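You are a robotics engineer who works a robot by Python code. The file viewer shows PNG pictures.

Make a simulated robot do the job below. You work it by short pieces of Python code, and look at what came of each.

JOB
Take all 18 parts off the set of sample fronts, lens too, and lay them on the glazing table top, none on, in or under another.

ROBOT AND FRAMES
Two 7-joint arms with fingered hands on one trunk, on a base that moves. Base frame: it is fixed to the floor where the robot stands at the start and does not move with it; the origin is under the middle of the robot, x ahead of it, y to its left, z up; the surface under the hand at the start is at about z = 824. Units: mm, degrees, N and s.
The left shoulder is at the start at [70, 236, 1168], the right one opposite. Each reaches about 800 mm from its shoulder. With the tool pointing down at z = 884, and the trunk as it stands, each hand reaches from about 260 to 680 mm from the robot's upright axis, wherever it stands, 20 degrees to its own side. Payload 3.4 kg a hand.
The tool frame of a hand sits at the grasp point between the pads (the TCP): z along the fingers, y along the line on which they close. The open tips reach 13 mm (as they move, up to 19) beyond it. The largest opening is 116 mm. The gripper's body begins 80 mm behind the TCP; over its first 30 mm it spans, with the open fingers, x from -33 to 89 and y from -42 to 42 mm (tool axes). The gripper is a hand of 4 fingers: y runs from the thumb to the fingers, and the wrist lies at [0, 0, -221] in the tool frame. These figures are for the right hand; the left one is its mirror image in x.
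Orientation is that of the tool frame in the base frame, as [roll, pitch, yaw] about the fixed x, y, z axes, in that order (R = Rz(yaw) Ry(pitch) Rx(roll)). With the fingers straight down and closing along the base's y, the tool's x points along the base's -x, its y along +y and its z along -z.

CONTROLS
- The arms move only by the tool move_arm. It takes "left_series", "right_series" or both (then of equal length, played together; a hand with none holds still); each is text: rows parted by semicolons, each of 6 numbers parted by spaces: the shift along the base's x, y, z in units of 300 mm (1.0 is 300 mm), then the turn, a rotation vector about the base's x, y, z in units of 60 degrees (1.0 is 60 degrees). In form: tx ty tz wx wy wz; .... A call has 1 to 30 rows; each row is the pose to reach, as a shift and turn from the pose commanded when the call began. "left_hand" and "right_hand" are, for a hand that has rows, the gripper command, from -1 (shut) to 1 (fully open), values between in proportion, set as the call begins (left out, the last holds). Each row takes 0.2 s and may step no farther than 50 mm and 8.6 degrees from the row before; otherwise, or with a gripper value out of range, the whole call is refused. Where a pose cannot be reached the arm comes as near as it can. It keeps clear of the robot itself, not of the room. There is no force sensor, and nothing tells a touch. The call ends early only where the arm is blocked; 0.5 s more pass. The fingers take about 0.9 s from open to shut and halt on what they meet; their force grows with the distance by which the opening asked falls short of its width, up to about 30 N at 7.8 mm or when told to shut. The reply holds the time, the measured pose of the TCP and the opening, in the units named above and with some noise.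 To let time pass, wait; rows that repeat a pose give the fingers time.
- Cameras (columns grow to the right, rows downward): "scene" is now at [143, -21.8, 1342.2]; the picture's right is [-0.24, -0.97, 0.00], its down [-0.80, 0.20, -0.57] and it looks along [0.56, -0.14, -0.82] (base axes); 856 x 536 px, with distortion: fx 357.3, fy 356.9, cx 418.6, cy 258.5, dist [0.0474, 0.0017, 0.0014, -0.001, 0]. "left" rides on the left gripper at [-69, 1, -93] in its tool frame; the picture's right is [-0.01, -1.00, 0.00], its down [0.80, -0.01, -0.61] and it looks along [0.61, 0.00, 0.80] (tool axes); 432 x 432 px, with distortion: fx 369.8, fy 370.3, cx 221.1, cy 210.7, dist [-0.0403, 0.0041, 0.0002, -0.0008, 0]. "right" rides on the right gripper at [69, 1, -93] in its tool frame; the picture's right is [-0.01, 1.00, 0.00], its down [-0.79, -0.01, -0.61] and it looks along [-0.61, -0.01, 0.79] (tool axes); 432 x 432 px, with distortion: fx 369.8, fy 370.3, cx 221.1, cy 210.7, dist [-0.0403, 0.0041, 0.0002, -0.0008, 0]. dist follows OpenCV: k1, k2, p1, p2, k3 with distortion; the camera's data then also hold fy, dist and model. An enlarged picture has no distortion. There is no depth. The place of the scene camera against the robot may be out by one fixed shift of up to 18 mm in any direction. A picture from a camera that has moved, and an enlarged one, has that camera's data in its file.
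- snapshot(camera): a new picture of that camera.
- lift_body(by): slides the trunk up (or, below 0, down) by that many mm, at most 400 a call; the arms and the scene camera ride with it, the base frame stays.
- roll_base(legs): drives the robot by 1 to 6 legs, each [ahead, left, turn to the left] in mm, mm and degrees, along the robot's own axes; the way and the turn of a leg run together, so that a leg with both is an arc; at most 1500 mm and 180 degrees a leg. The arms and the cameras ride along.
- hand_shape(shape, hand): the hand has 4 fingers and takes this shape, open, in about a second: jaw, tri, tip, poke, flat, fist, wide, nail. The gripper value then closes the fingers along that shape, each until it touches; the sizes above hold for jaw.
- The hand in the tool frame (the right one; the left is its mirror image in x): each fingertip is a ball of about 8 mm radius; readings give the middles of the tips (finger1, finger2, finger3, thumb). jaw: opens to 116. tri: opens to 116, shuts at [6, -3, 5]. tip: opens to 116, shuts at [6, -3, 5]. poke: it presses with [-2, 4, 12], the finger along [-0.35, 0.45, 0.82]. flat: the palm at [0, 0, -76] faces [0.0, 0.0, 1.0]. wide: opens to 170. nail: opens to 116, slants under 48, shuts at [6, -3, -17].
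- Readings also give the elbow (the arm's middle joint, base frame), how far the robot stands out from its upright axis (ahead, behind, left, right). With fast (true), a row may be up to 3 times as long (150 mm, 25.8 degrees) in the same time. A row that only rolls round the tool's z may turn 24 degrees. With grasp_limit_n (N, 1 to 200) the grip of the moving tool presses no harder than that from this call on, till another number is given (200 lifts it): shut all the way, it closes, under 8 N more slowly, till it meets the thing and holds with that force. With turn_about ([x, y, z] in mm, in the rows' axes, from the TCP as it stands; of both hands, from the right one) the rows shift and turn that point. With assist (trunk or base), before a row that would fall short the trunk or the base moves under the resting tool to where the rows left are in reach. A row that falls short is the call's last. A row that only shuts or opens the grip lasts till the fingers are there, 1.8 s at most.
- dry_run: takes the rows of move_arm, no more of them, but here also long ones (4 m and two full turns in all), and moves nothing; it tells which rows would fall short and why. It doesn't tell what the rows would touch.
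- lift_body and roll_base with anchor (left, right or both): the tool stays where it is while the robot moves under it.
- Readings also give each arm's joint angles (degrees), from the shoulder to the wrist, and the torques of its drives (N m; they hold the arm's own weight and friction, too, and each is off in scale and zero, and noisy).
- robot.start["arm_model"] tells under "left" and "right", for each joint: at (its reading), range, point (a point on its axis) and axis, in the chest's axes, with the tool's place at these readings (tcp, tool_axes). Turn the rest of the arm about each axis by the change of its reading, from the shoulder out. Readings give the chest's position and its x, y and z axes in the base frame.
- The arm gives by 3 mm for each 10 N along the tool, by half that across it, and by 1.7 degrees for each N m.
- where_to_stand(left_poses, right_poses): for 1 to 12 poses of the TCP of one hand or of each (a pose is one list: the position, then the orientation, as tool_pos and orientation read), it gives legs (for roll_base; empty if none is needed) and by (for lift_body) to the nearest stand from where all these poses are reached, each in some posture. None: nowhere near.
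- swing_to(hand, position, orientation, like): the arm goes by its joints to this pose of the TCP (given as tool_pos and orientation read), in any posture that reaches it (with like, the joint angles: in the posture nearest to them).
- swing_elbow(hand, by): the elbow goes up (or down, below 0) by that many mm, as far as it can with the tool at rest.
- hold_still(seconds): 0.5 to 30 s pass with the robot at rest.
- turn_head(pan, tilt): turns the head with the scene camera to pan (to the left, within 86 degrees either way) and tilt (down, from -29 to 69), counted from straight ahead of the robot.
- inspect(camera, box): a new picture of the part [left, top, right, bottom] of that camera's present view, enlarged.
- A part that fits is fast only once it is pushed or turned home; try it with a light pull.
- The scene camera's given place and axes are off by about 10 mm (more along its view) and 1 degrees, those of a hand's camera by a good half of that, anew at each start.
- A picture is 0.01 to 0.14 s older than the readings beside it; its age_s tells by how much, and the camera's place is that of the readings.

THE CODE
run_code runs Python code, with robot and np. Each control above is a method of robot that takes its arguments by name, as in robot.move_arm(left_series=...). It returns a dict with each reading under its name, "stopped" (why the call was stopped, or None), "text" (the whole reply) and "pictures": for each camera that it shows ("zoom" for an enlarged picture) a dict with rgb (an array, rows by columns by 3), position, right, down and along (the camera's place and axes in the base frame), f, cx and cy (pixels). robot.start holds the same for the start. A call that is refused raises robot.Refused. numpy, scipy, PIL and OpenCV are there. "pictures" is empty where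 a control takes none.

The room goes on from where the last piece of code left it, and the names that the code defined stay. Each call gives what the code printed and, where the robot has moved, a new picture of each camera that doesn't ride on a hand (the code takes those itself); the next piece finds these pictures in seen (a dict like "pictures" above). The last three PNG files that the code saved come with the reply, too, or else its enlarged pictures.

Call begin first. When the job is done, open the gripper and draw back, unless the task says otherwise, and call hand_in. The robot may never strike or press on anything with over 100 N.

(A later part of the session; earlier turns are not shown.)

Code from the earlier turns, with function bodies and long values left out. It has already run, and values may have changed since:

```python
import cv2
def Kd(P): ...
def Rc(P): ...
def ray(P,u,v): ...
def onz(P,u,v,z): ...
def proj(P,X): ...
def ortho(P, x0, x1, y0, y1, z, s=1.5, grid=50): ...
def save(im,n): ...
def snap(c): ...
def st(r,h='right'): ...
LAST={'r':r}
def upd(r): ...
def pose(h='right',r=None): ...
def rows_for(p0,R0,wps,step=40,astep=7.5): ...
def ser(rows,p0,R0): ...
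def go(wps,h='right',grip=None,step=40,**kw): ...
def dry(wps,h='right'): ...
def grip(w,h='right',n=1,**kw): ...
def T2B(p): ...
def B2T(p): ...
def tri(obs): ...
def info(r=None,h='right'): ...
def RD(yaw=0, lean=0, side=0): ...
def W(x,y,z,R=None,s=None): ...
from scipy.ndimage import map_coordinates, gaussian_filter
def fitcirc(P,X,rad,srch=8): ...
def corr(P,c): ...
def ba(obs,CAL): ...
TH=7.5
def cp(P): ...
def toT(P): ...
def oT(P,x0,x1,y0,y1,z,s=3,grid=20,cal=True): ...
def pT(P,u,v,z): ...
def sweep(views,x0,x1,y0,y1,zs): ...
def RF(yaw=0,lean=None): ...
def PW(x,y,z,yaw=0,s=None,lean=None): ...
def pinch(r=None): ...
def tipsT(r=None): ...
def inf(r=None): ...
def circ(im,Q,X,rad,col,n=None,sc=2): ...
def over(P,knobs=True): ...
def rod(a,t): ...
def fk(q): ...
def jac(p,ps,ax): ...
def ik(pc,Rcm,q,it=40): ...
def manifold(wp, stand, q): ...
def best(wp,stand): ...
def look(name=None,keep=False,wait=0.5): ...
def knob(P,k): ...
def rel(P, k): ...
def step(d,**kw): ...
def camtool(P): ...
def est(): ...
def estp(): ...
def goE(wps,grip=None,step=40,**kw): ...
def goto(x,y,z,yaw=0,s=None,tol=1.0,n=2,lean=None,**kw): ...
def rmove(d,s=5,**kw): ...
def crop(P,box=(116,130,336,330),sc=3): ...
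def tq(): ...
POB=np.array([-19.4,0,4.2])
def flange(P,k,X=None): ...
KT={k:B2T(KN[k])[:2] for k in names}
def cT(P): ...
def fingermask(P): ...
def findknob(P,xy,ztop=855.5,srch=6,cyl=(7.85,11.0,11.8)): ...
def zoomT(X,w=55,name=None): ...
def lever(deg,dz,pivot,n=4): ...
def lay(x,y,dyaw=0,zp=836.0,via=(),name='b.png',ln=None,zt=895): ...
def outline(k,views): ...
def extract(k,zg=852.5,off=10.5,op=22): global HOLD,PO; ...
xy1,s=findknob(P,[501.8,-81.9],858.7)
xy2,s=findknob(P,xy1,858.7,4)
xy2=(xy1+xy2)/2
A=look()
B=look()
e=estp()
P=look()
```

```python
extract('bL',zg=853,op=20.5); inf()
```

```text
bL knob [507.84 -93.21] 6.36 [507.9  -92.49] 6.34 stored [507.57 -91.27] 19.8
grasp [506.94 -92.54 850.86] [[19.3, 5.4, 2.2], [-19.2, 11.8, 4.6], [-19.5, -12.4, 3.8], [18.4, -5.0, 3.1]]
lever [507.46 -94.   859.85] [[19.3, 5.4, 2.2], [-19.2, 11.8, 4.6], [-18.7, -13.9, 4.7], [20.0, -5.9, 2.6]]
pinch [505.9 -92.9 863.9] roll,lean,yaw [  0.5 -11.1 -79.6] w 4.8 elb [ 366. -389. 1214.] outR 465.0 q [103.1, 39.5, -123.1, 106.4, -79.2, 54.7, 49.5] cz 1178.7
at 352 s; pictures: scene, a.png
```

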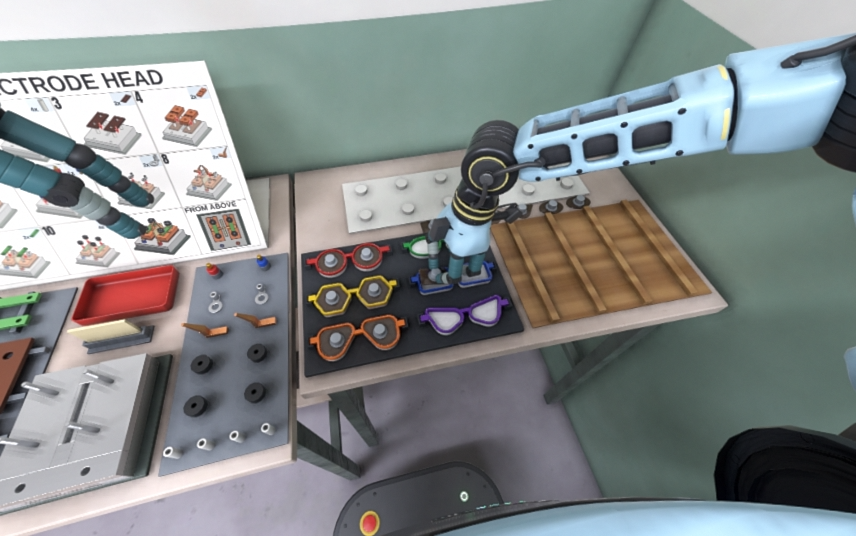

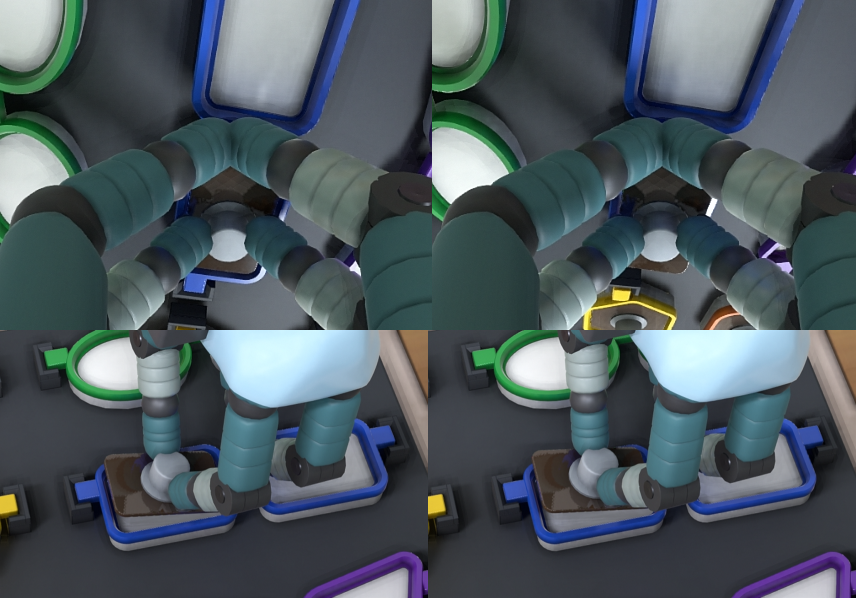

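```python
lay(637.0,-42,zp=838.2)
PO=POB
r=goE([PW(500,-120,930,-10,lean=8)],step=35); inf()
def stand(x,y,hd,cz=None,anchor=None):
    r=LAST['r']; c=B2T(r['chest position']); a=np.array(r['chest axes'][0]); h=np.degrees(np.arctan2(a[1],a[0]))-TH
    d=np.array([x,y])-c[:2]; dh=hd-h
    # a leg is an arc: use the chord direction at the mean heading
    m=np.radians(h+dh/2); k=1 if abs(dh)<1e-3 else np.radians(dh/2)/np.sin(np.radians(dh/2))
    leg=[float(k*(d[0]*np.cos(m)+d[1]*np.sin(m))),float(k*(-d[0]*np.sin(m)+d[1]*np.cos(m))),float(dh)]
    r=upd(robot.roll_base(legs=[leg],**({'anchor':anchor} if anchor else {})))
    if r['stopped']: print('STOPPED',r['stopped'])
    if cz is not None and abs(cz-r['chest position'][2])>15:
        r=upd(robot.lift_body(by=float(cz-r['chest position'][2]),**({'anchor':anchor} if anchor else {})))
        if r['stopped']: print('STOPPED',r['stopped'])
    a=np.array(r['chest axes'][0]); print('stand',B2T(r['chest position']),np.degrees(np.arctan2(a[1],a[0]))-TH); return r
r=goE([PW(600,-130,1000,0,lean=15)],step=40)
stand(-60,0,0,1110); inf()
r=goE([PW(581,-125,900,0)],grip=30/58-1); inf(); P=look()
save(np.hstack([cv2.resize(P['rgb'],None,fx=2,fy=2),oT(P,521,665,-200,-50,845,6,5)]),'a.png')
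```

```text
pinch [637.1 -40.8 895.7] roll,lean,yaw [ -0.4   2.  -79.5] w 4.7 elb [ 417. -248. 1202.] outR 327.0 q [97.3, 8.6, -115.7, 58.9, -71.9, 74.6, 36.4] cz 1179.7
down [637.63 -42.27 837.12]
open [639.16 -41.66 838.03]
lies at [637.14 -40.08] 6.3
pinch [ 500.  -118.6  929.7] roll,lean,yaw [ 0.3  8.4 -9.9] w 21.2 elb [ 361. -378. 1258.] outR 455.0 q [113.0, 37.7, -119.7, 114.7, -88.1, 67.8, -5.9] cz 1182.6
stand [ -61.32    0.81 1110.6 ] 0.03860987536112326
pinch [ 464.  -136.5  932.1] roll,lean,yaw [-0.2 14.9 -0.4] w 21.2 elb [ 230. -372. 1206.] outR 441.0 q [115.9, 34.0, -115.0, 95.9, -82.7, 70.8, -30.9] cz 1110.6
pinch [ 579.  -126.7  900.3] roll,lean,yaw [-0.1 49.6  0.4] w 29.9 elb [ 248. -351. 1177.] outR 426.0 q [109.0, 30.1, -122.5, 96.5, -131.4, 51.2, -0.4] cz 1110.6
at 373 s; pictures: scene, b.png, a.png
```

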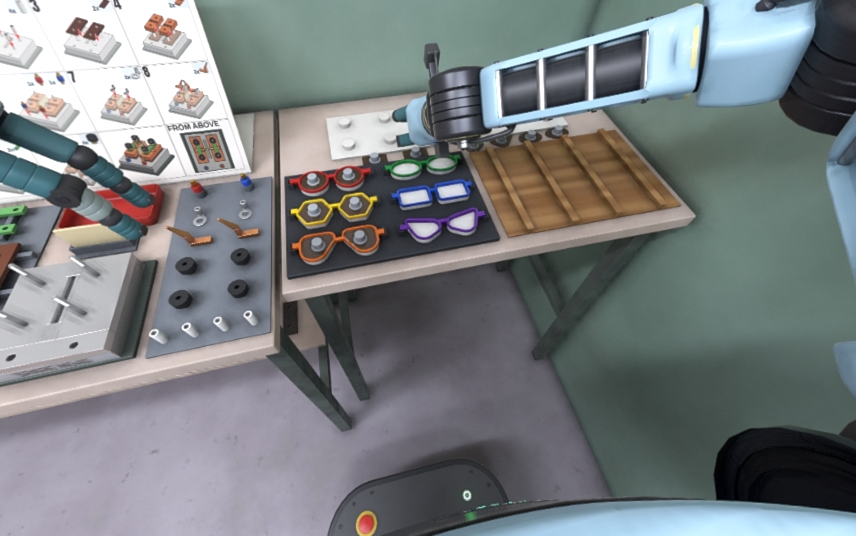

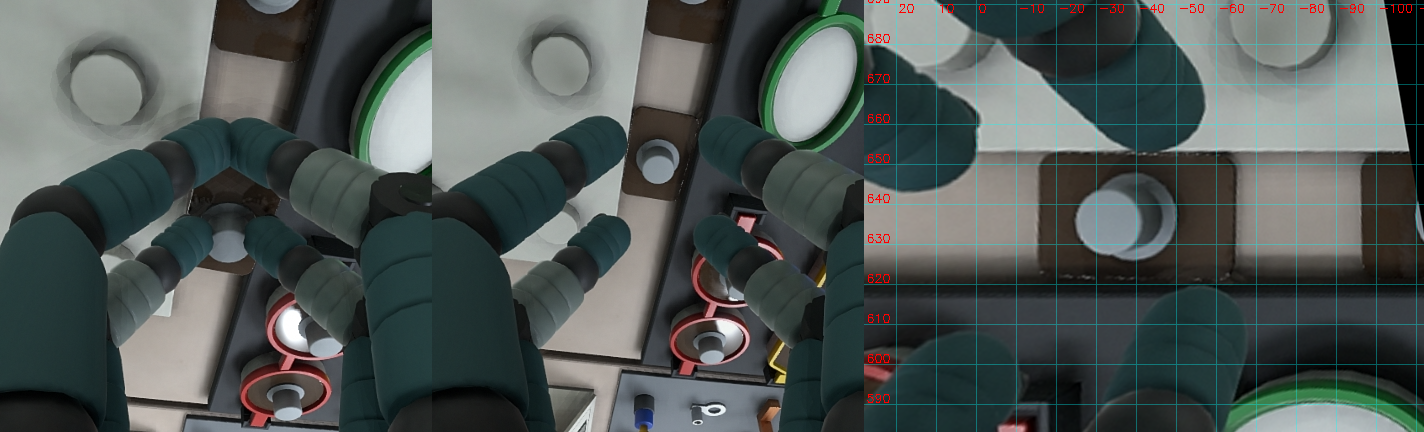

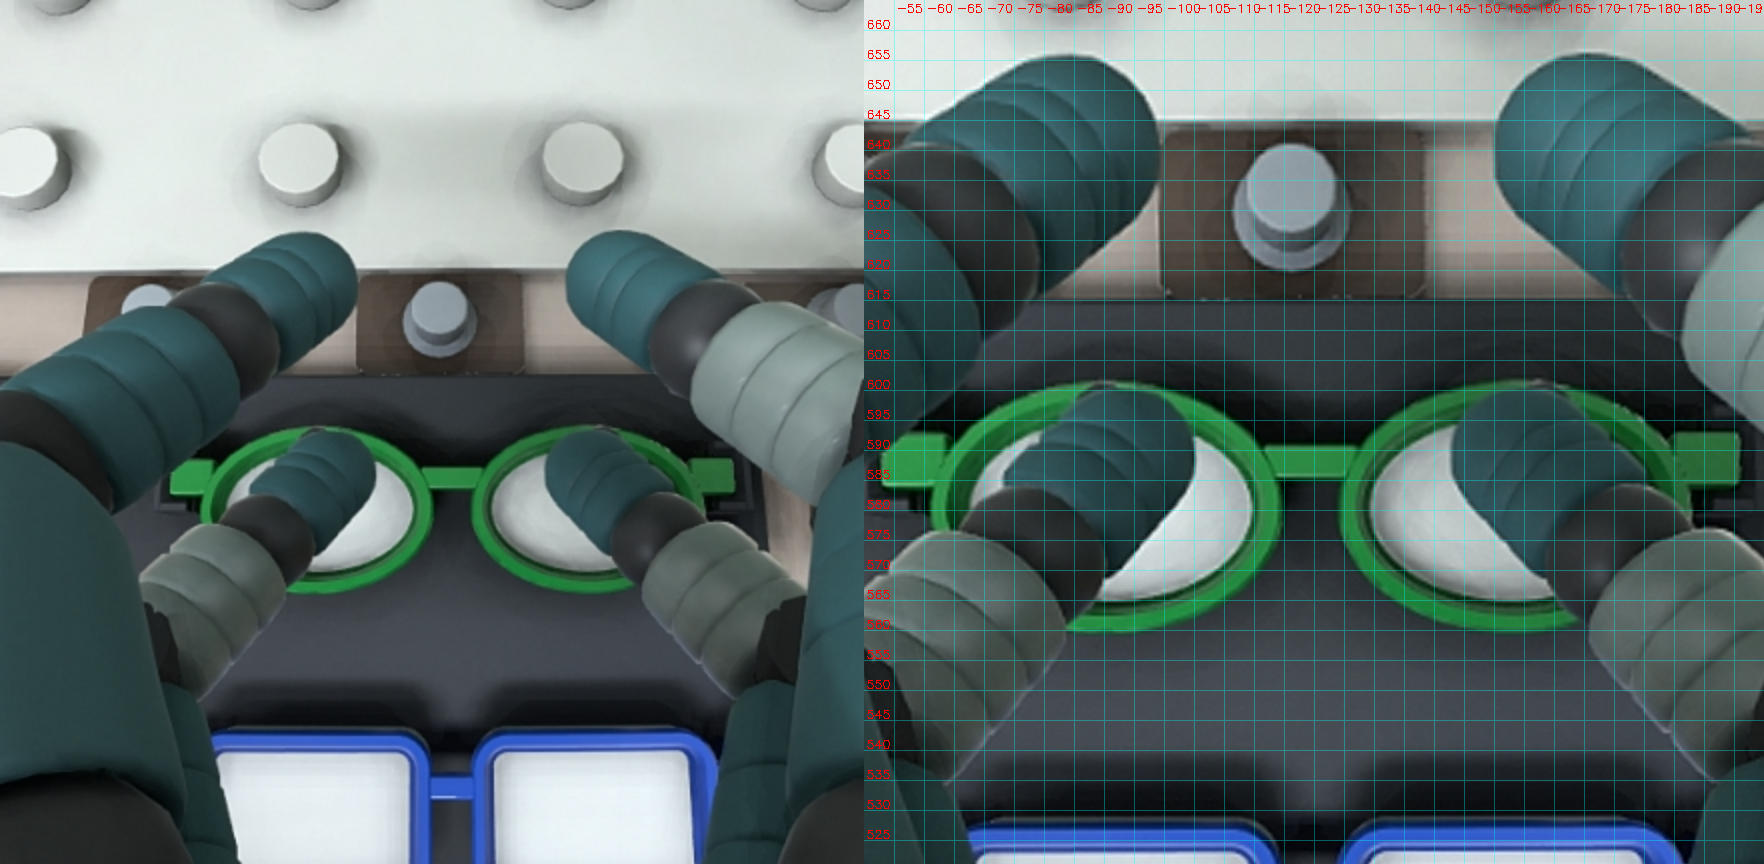

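```python
grip(24)
goto(580.7,-124.4,858,0,s=10,n=1)
goto(580.7,-124.4,846.5,0,s=3,n=1,tol=1.2); A=look(); print(estp(),LAST['r']['right_fingertips'])
grip(0,n=2,grasp_limit_n=10); B=look(); print(estp(),LAST['r']['right_fingertips'])
rmove([0,0,12],s=2); C=look(); print(estp(),LAST['r']['right_fingertips'])
save(np.hstack([crop(X_,(66,100,386,380),2) for X_ in (A,B,C)]),'a.png'); Q=zoomT([570,-125,850],w=50,name='b.png')
```

```text
[ 580.7  -124.79  847.52] [[19.4, 19.6, 5.3], [-19.2, 19.2, 3.6], [-18.3, -20.3, 4.5], [18.8, -19.4, 4.2]]
[ 579.31 -124.85  849.86] [[18.4, 6.1, 4.3], [-19.1, 8.8, 3.3], [-18.2, -8.2, 3.0], [18.7, -5.9, 4.0]]
[ 579.72 -125.35  857.02] [[18.9, 6.3, 2.6], [-19.6, 8.2, 2.7], [-19.1, -8.0, 3.9], [18.6, -5.4, 2.9]]
at 383 s; pictures: scene, a.png, b.png
```

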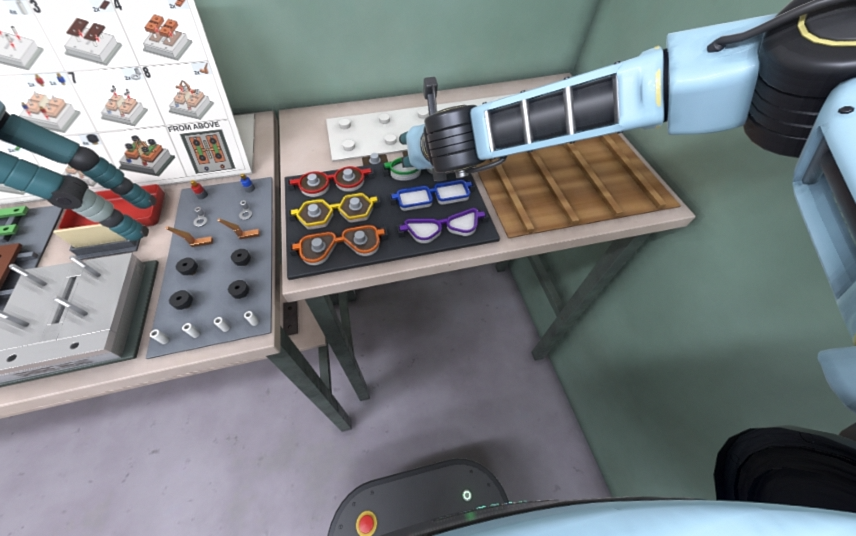

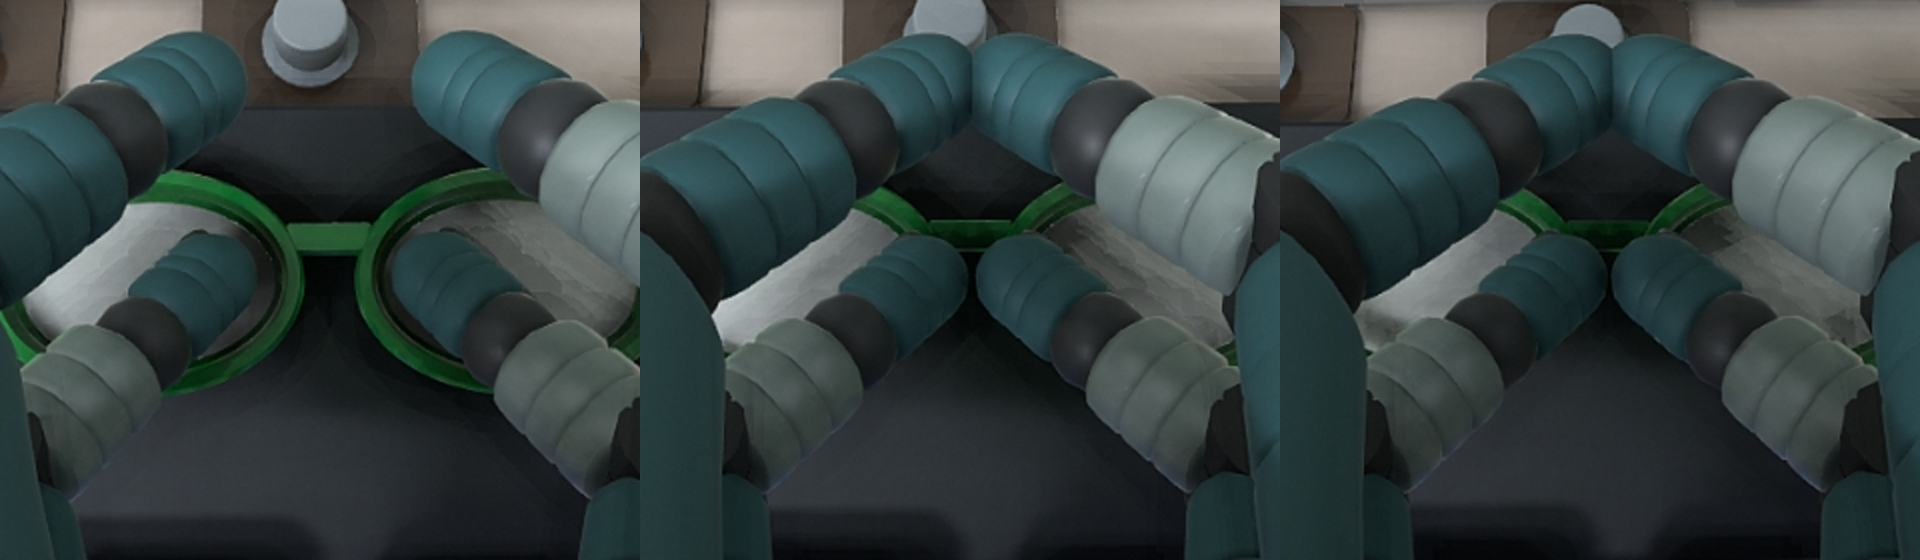

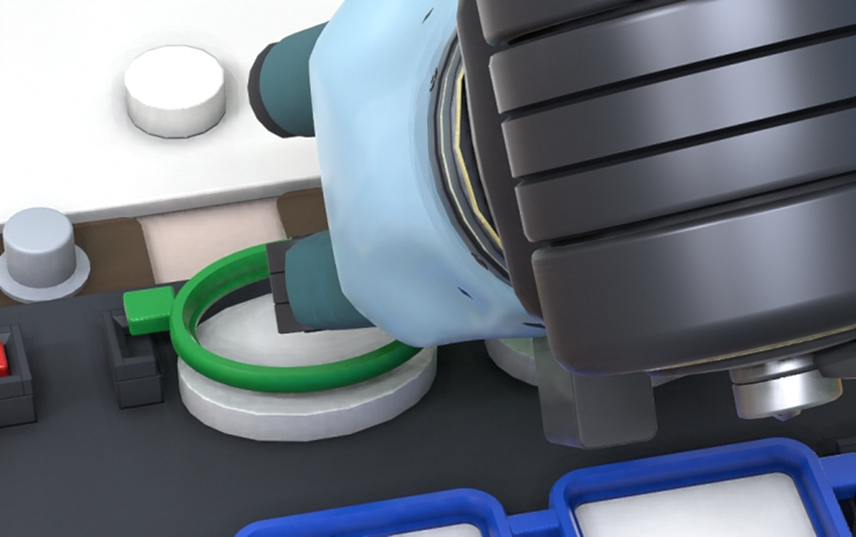

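```python
goto(580.3,-124.6,850,0,s=2,n=0); grip(24,n=2); print(estp())
rmove([0,0,20],s=5); P=look()
goto(580.7,-124.4,854,0,s=5,n=1)
goto(580.7,-124.4,845.2,0,s=2,n=0); A=look(); print(estp(),LAST['r']['right_fingertips'])
grip(0,n=3,grasp_limit_n=4); B=look(wait=1); print(estp(),LAST['r']['right_fingertips'])
rmove([0,0,12],s=2); C=look(); print(estp(),LAST['r']['right_fingertips'])
save(np.hstack([crop(X_,(66,100,386,380),2) for X_ in (A,B,C)]),'a.png'); Q=zoomT([570,-125,850],w=50,name='b.png')
```

```text
[ 579.98 -124.08  849.79]
[ 579.94 -123.97  847.82] [[18.8, 19.3, 5.3], [-19.1, 20.4, 5.1], [-19.2, -19.3, 5.0], [18.6, -21.1, 4.0]]
[ 579.68 -122.85  846.75] [[19.0, 6.0, 5.0], [-19.5, 13.6, 4.5], [-19.2, -9.7, 4.1], [19.0, -5.9, 4.3]]
[ 580.23 -125.13  855.85] [[19.0, 6.0, 5.0], [-19.0, 7.9, 2.9], [-18.3, -4.8, 2.8], [19.0, -5.9, 4.3]]
at 396 s; pictures: scene, a.png, b.png
```

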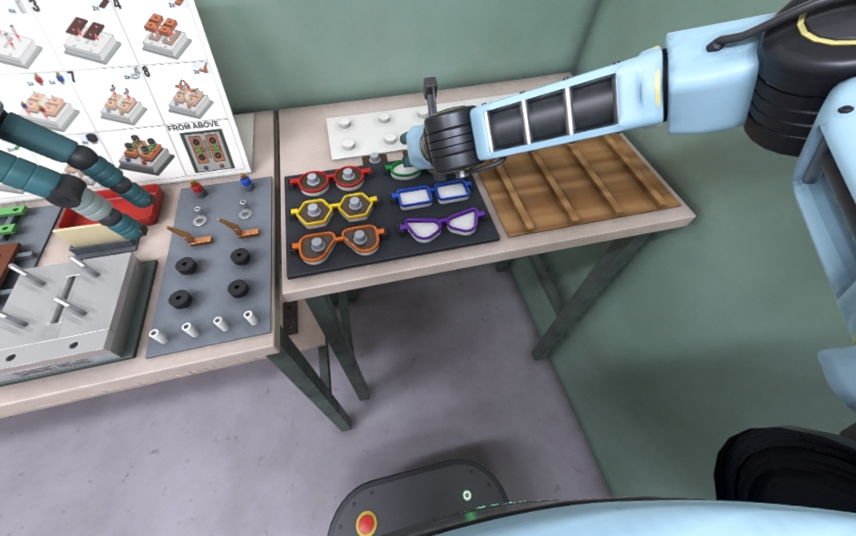

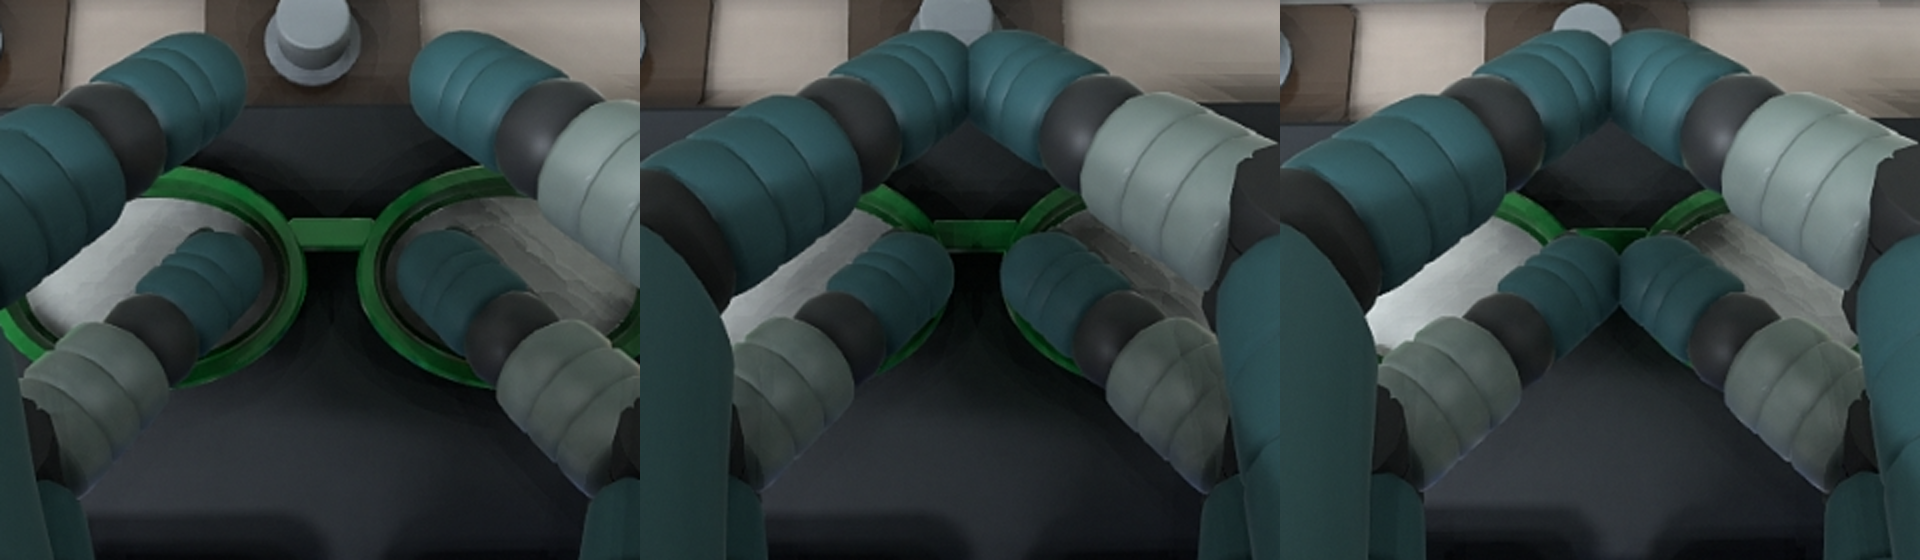

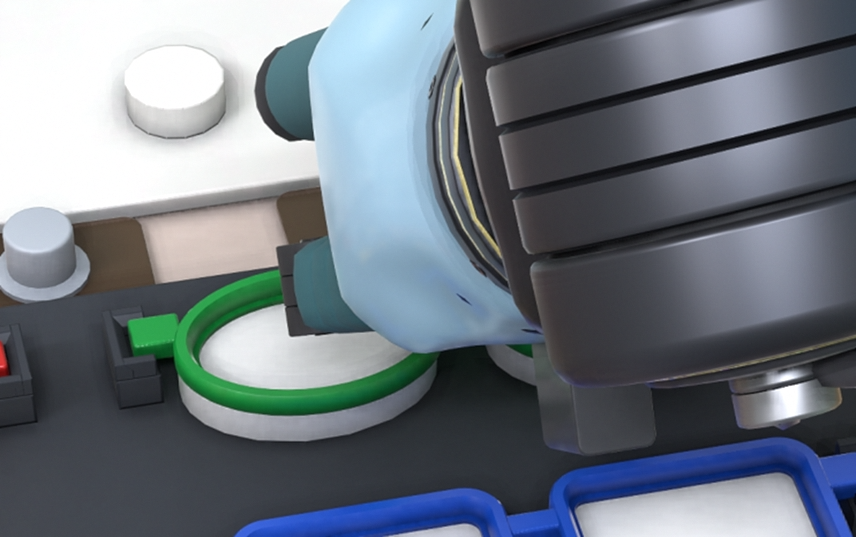

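```python
grip(30,grasp_limit_n=12); rmove([0,0,45],s=12)
r=goE([PW(520,-100,960,0,lean=10)]); stand(71,0,0,1170); inf()
r=goE([PW(620,-60,1000,-100,lean=0),PW(620,-40,1000,-180,lean=0)]); inf()
# camera now on the robot's side; tip it up toward the wall
r=goE([PW(640,-40,960,-180,lean=-25)]); inf(); W1=look()
r=goE([PW(640,-40,1130,-180,lean=-35)]); inf(); W2=look()
save(cv2.resize(np.hstack([W1['rgb'],W2['rgb']]),None,fx=2,fy=2,interpolation=cv2.INTER_CUBIC),'a.png')
```

```text
stand [  71.19    2.13 1170.5 ] 0.04504189066605946
pinch [ 649.9  -98.5 1018.1] roll,lean,yaw [ 0.2 10.   0. ] w 30.4 elb [ 393. -294. 1251.] outR 370.0 q [109.7, 18.2, -108.7, 66.7, -75.2, 79.3, -44.4] cz 1170.5
pinch [618.9 -40.1 998.5] roll,lean,yaw [   0.2    0.2 -180. ] w 30.4 elb [ 385. -252. 1284.] outR 328.0 q [117.7, 8.6, -122.4, 70.9, -54.0, 76.1, 139.7] cz 1170.0
pinch [640.8 -41.4 960.2] roll,lean,yaw [   0.3  -25.1 -180. ] w 30.4 elb [ 369. -251. 1314.] outR 318.0 q [126.1, 7.7, -135.6, 94.6, -79.5, 46.0, 168.2] cz 1170.1
pinch [ 639.9  -37.8 1128.9] roll,lean,yaw [  -0.1  -35.3 -179.6] w 30.4 elb [ 316. -279. 1376.] outR 347.0 q [142.5, 14.1, -126.7, 97.0, -74.7, 56.7, 162.7] cz 1170.1
at 414 s; pictures: scene, a.png
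```

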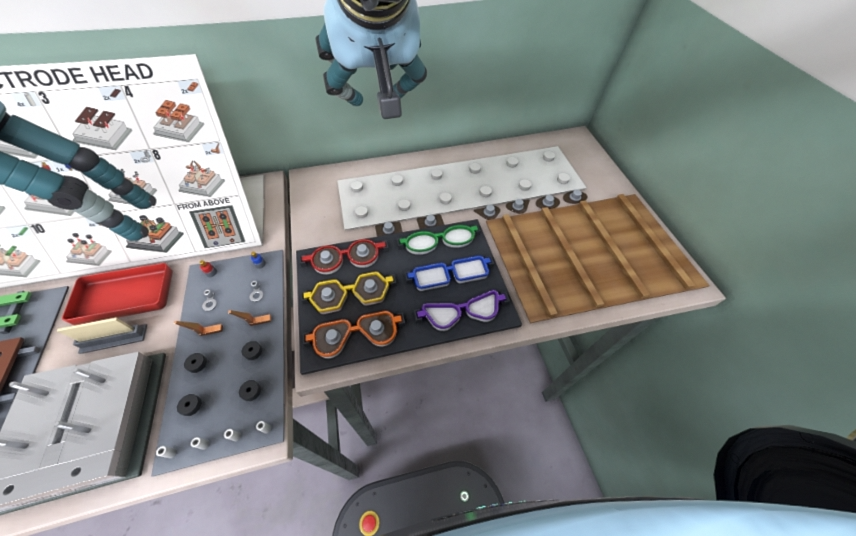

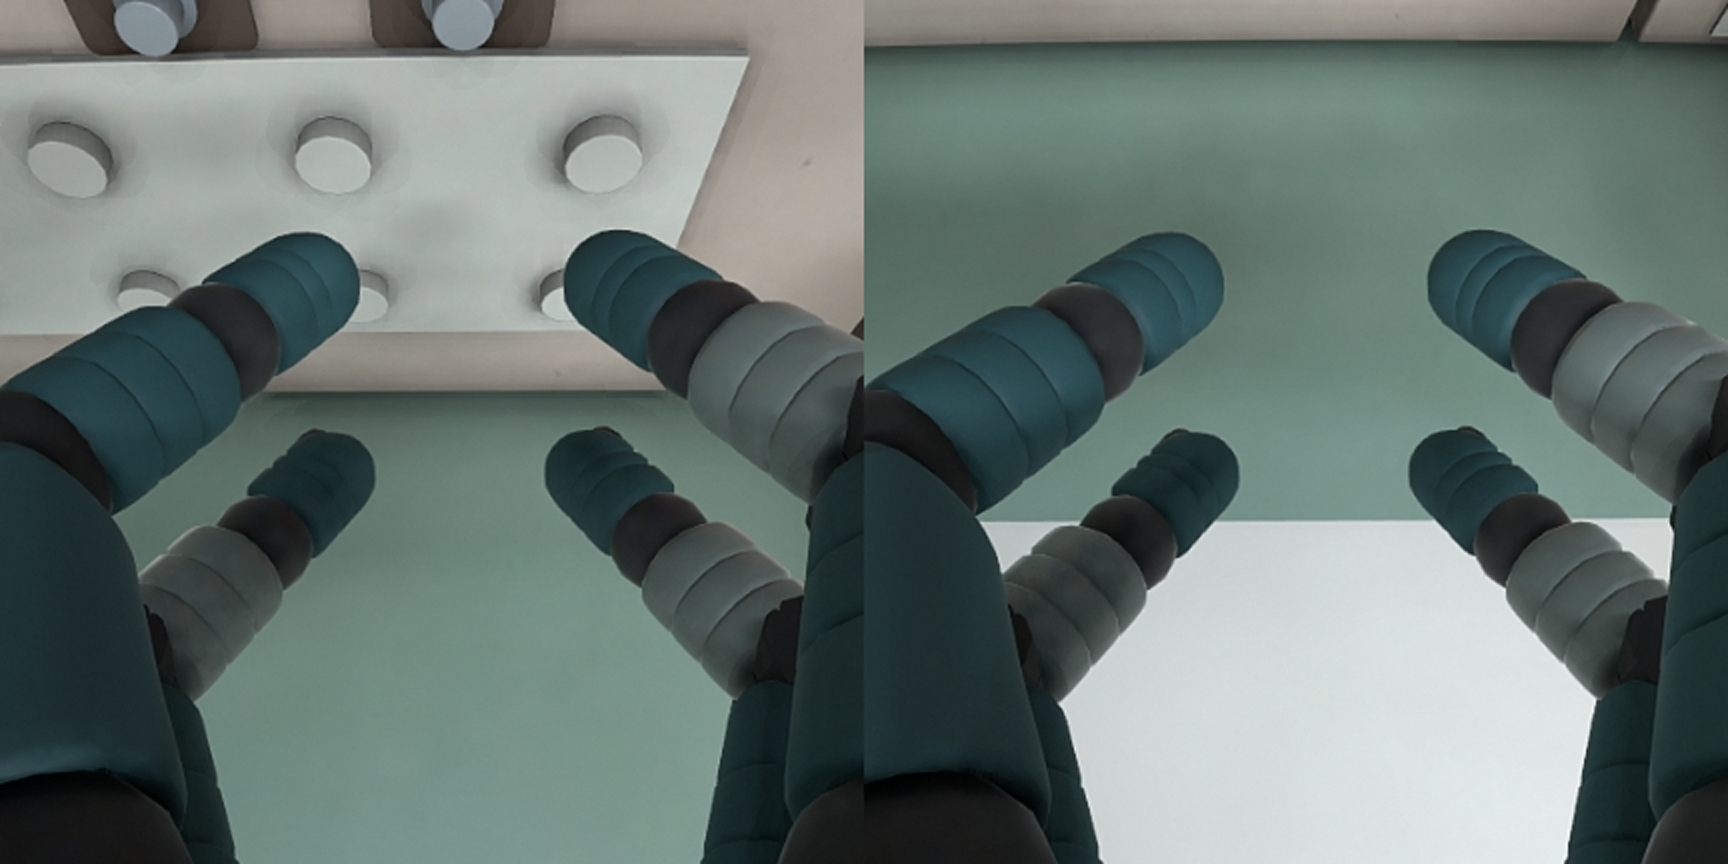

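```python
r=goE([PW(640,-150,1215,-180,lean=-6)]); inf(); W3=look()
r=goE([PW(600,-80,1040,-180,lean=0)]); inf()
def edge_row(P,col,r0,r1):
    g=gaussian_filter(P['rgb'][:,col-4:col+5].astype(float).mean((1,2)),0.8); d=np.abs(np.diff(g))[r0:r1]; i=d.argmax()
    w=d[i-2:i+3]; return r0+i+0.5+(w@np.arange(-2,3))/w.sum()
r2=edge_row(W2,230,240,280); r3=edge_row(W3,230,200,420); print(r2,r3)
def line(P,u,v): Q=cT(P); return Q['position'],ray(Q,u,v)
(o1,d1),(o2,d2)=line(W2,230,r2),line(W3,230,r3)
t=np.linalg.solve(np.array([[d1[0],-d2[0]],[d1[2],-d2[2]]]),(o2-o1)[[0,2]]); print('wall',o1+t[0]*d1,o2+t[1]*d2)
print('table back',pT(W1,230,edge_row(W1,230,185,205),823.7),pT(W2,230,edge_row(W2,230,10,35),823.7),'sheet back',pT(W1,230,edge_row(W1,230,158,175),825.7))
grip(24); Q=zoomT(B2T(pose()[0])+[0,0,45],w=90)
p,R=camtool(snap('right')); im=Q['rgb'].copy()
for yy in range(-70,71,10):
    q=proj(Q,[p+R.apply([19,yy,zz]) for zz in (10,-100)]).astype(int); cv2.line(im,tuple(q[0]),tuple(q[1]),(255,0,0) if yy%50==0 else (255,255,0),1)
for zz in range(0,-101,-20):
    q=proj(Q,[p+R.apply([19,yy,zz]) for yy in (-70,70)]).astype(int); cv2.line(im,tuple(q[0]),tuple(q[1]),(255,255,0),1)
save(im,'a.png'); save(W3['rgb'],'b.png')
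```

```text
pinch [ 638.  -150.9 1215.5] roll,lean,yaw [ -0.2  -5.8 179.8] w 30.2 elb [ 337. -294. 1348.] outR 369.0 q [135.0, 17.2, -119.9, 56.3, -50.6, 98.2, 122.3] cz 1170.1
pinch [ 598.7  -80.1 1038.7] roll,lean,yaw [   0.    -0.1 -179.8] w 30.2 elb [ 364. -296. 1315.] outR 368.0 q [126.1, 17.1, -123.9, 81.3, -52.1, 77.1, 139.2] cz 1170.0
259.9344799957318 302.34246584000726
wall [ 855.34  -32.64 1100.24] [ 855.34 -150.34 1100.24]
table back [845.48 -38.66 823.7 ] [847.66 -29.32 823.7 ] sheet back [790.7  -39.23 825.7 ]
at 418 s; pictures: scene, a.png, b.png
```

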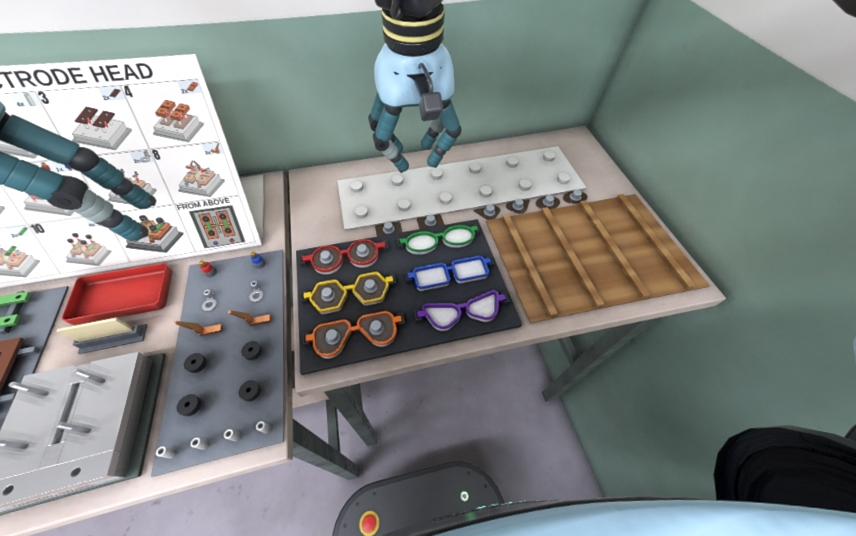

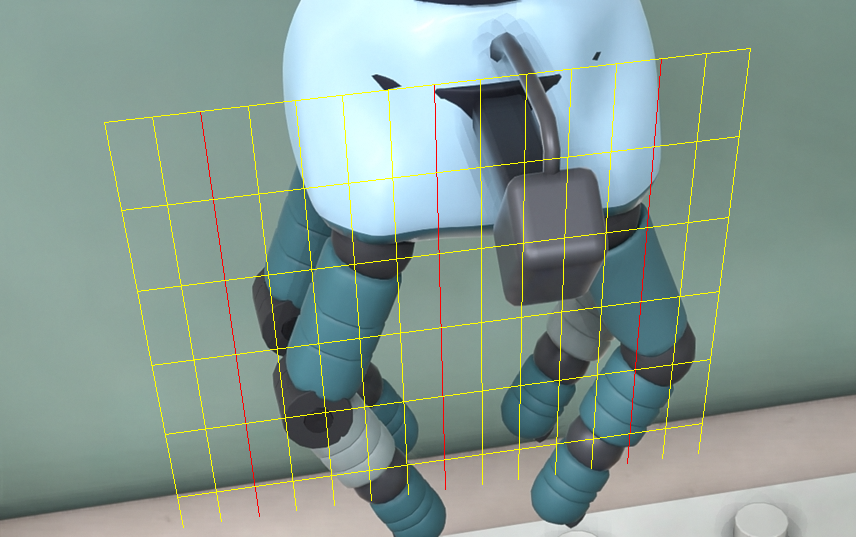

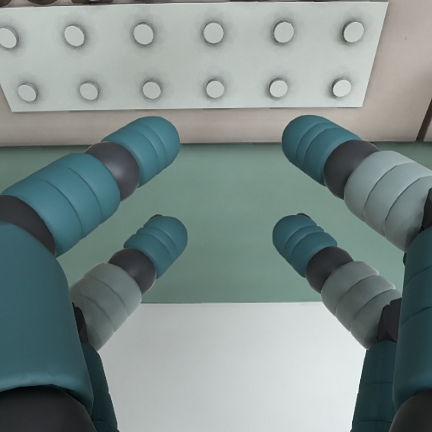

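```python
Ps=snap('scene')
for n,(u,v,z) in dict(sign_br=(262,244,826),stand_back=(262,175,826),table_bl=(289,170,824),nb_br=(284,171,824)).items(): print(n,B2T(onz(Ps,u,v,z)))
HUE=dict(g=(50,80),b=(100,120),p=(128,150),r=(170,6),y=(20,35),o=(7,18))
def cmask(im,c):
    hsv=cv2.cvtColor(im,cv2.COLOR_RGB2HSV).astype(int); a,b=HUE[c]; h=hsv[...,0]
    return ((h>=a)&(h<=b) if a<b else (h>=a)|(h<=b))&(hsv[...,1]>(150 if c in 'oyr' else 110))&(hsv[...,2]>45)
FC=dict(g=(581,-124.8),b=(507.6,-125),p=(434.2,-124.9),r=(581,45.7),y=(507.6,45.7),o=(434.2,45.7))
PO=POB
r=goE([PW(590,-124.5,930,-90,lean=25)],grip=23/58-1); inf()
goto(584.5,-124.6,872,-90,lean=25,s=15,n=1); P=look()
save(np.hstack([cv2.resize(P['rgb'],None,fx=2,fy=2),oT(P,521,665,-200,-50,845,6,10)]),'a.png'); print(estp())
```

```text
sign_br [634.75 175.17 826.  ]
stand_back [813.73 179.93 826.  ]
table_bl [820.65 127.28 824.  ]
nb_br [819.58 137.3  824.  ]
pinch [ 591.  -123.3  930.2] roll,lean,yaw [  0.2  24.9 -90. ] w 22.6 elb [ 396. -258. 1259.] outR 331.0 q [112.0, 9.3, -127.4, 76.6, -73.3, 85.7, 56.7] cz 1170.4
[ 584.53 -124.59  871.55]
at 424 s; pictures: scene, a.png
```

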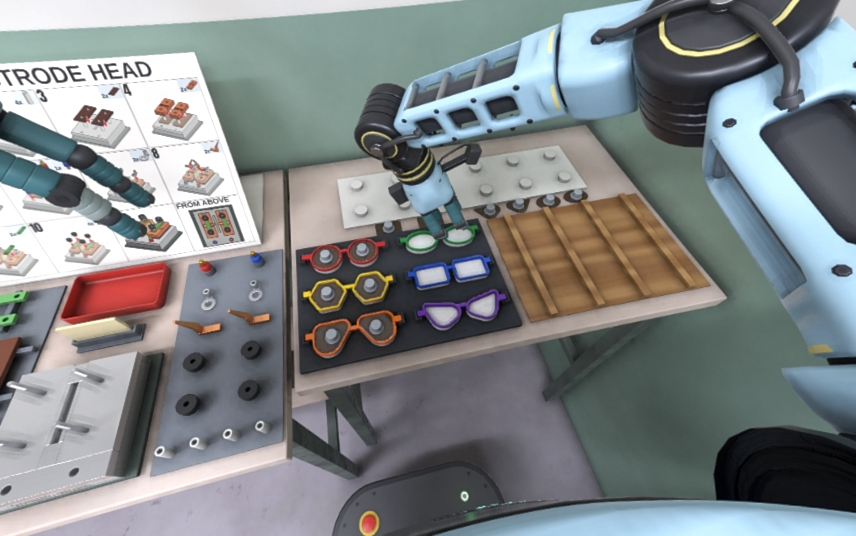

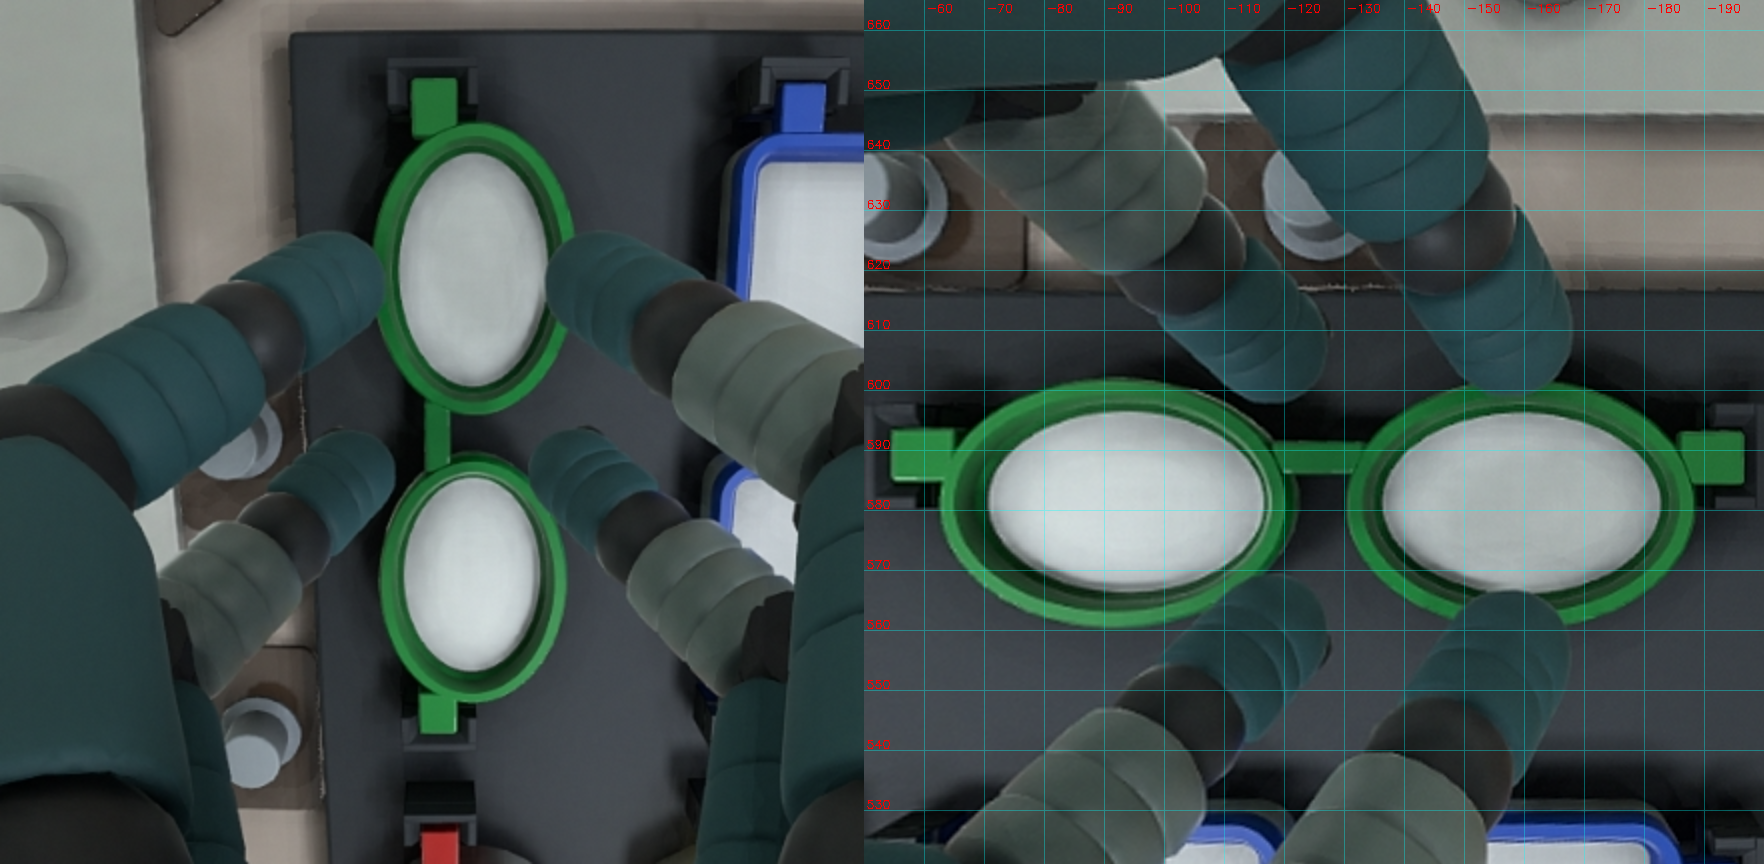

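```python
goto(584.8,-125.2,855,-90,lean=25,s=8,n=1)
goto(584.8,-125.2,842.5,-90,lean=25,s=3,n=1,tol=1.3); A=look(); print(estp(),LAST['r']['right_fingertips'])
grip(0,n=2,grasp_limit_n=10); B=look(); eg=estp(); print(eg,LAST['r']['right_fingertips'])
rmove([0,0,14],s=2); C=look(wait=2); print(estp(),LAST['r']['right_fingertips'])
save(np.hstack([crop(X_,(96,20,356,380),2) for X_ in (A,B,C)]),'a.png'); Q=zoomT([575,-125,850],w=55,name='b.png')
```

```text
[ 584.32 -125.57  843.31] [[19.0, 20.3, 5.1], [-17.6, 20.5, 5.4], [-18.9, -20.1, 4.8], [19.3, -18.9, 5.0]]
[ 583.41 -124.61  843.77] [[18.8, 7.4, 4.2], [-18.9, 8.3, 5.0], [-19.3, -12.3, 4.9], [19.2, -3.6, 3.3]]
[ 584.6  -125.44  857.03] [[18.8, 7.4, 4.2], [-19.4, 8.2, 4.9], [-19.0, -11.8, 5.4], [19.2, -3.6, 3.3]]
at 433 s; pictures: scene, a.png, b.png
```

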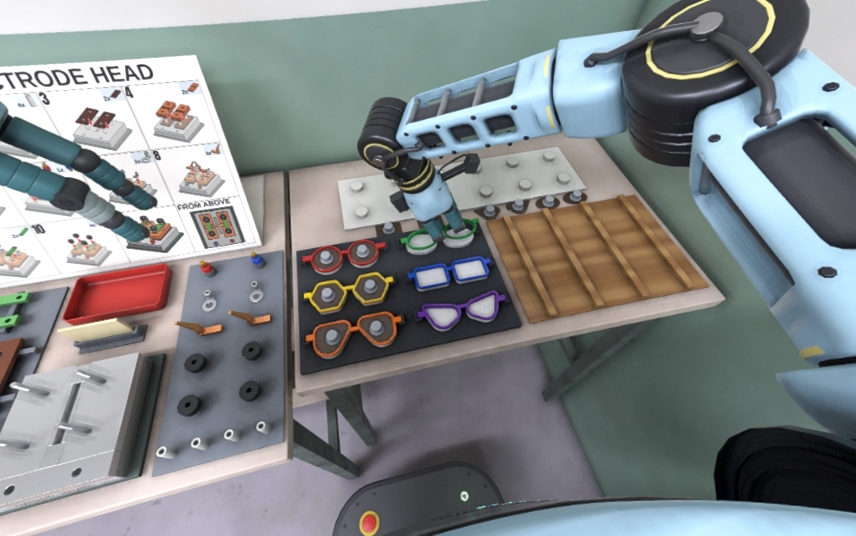

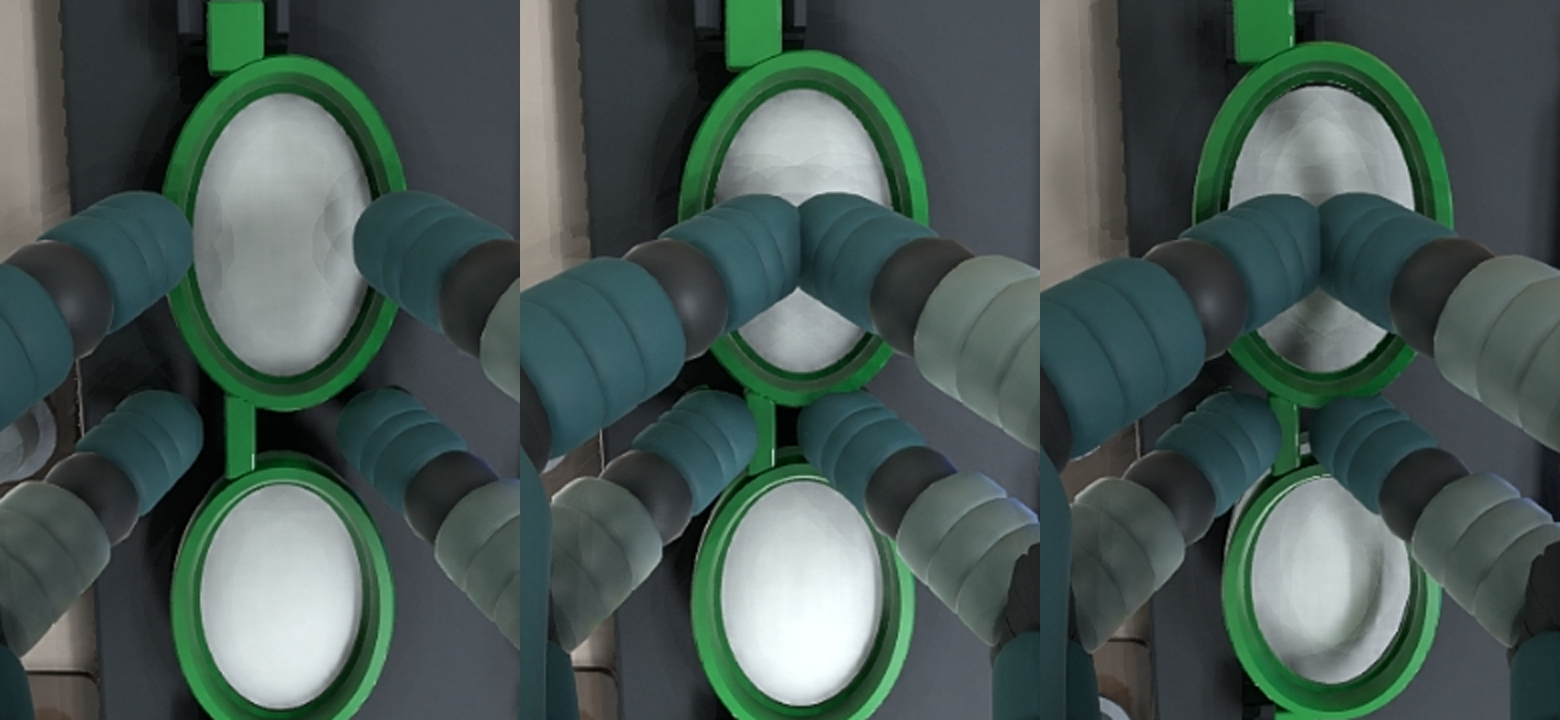

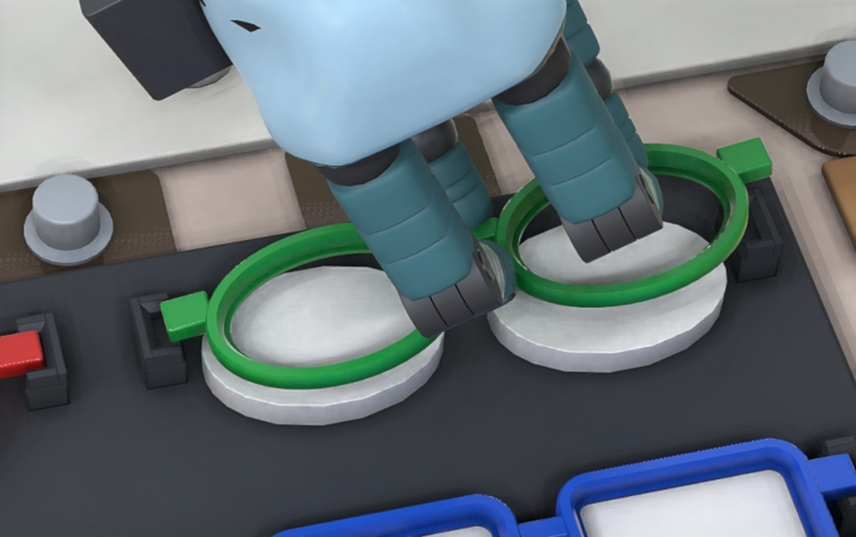

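```python
rmove([0,0,50],s=8); r=goE([PW(530,-220,925,-90,lean=25)],step=20); inf(); A=look()
stand(71,2,32); inf()
stand(115,-20,32); inf(); B=look(); print(LAST['r']['right_fingertips'],B2T(LAST['r']['left_tool_pos']))
save(np.hstack([A['rgb'],B['rgb']]),'a.png')
print(dry([PW(704,110,880,0,lean=25),PW(704,118,835,0,lean=25)]))
```

```text
pinch [ 530.6 -220.   926. ] roll,lean,yaw [ -0.   25.  -89.9] w 0.7 elb [ 359. -369. 1259.] outR 443.0 q [115.1, 33.7, -126.0, 103.5, -85.7, 87.3, 62.4] cz 1171.0
stand [  70.81    3.08 1170.8 ] 31.993793340767425
pinch [578.6  59.9 925.8] roll,lean,yaw [  0.5  25.1 -58.2] w 0.7 elb [ 514. -154. 1257.] outR 444.0 q [115.2, 33.8, -126.2, 103.8, -86.1, 87.3, 62.9] cz 1170.8
stand [ 114.79  -19.85 1171.2 ] 32.054674404109676
pinch [621.5  38.1 925.4] roll,lean,yaw [  0.5  25.2 -58.1] w 0.7 elb [ 557. -180. 1257.] outR 443.0 q [115.2, 33.8, -126.2, 103.8, -86.1, 87.3, 62.8] cz 1171.2
[[18.8, 7.4, 4.2], [-19.4, 8.2, 4.9], [-19.0, -11.8, 5.4], [19.2, -3.6, 3.3]] [ 312.87  409.06 1115.2 ]
every row is in reach
right fingertips at the last pose, as now bent (base frame): [[718.0, 207.0, 851.0], [685.0, 201.0, 834.0], [682.0, 221.0, 834.0], [716.0, 217.0, 852.0]]
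at 442 s; pictures: scene, a.png
```

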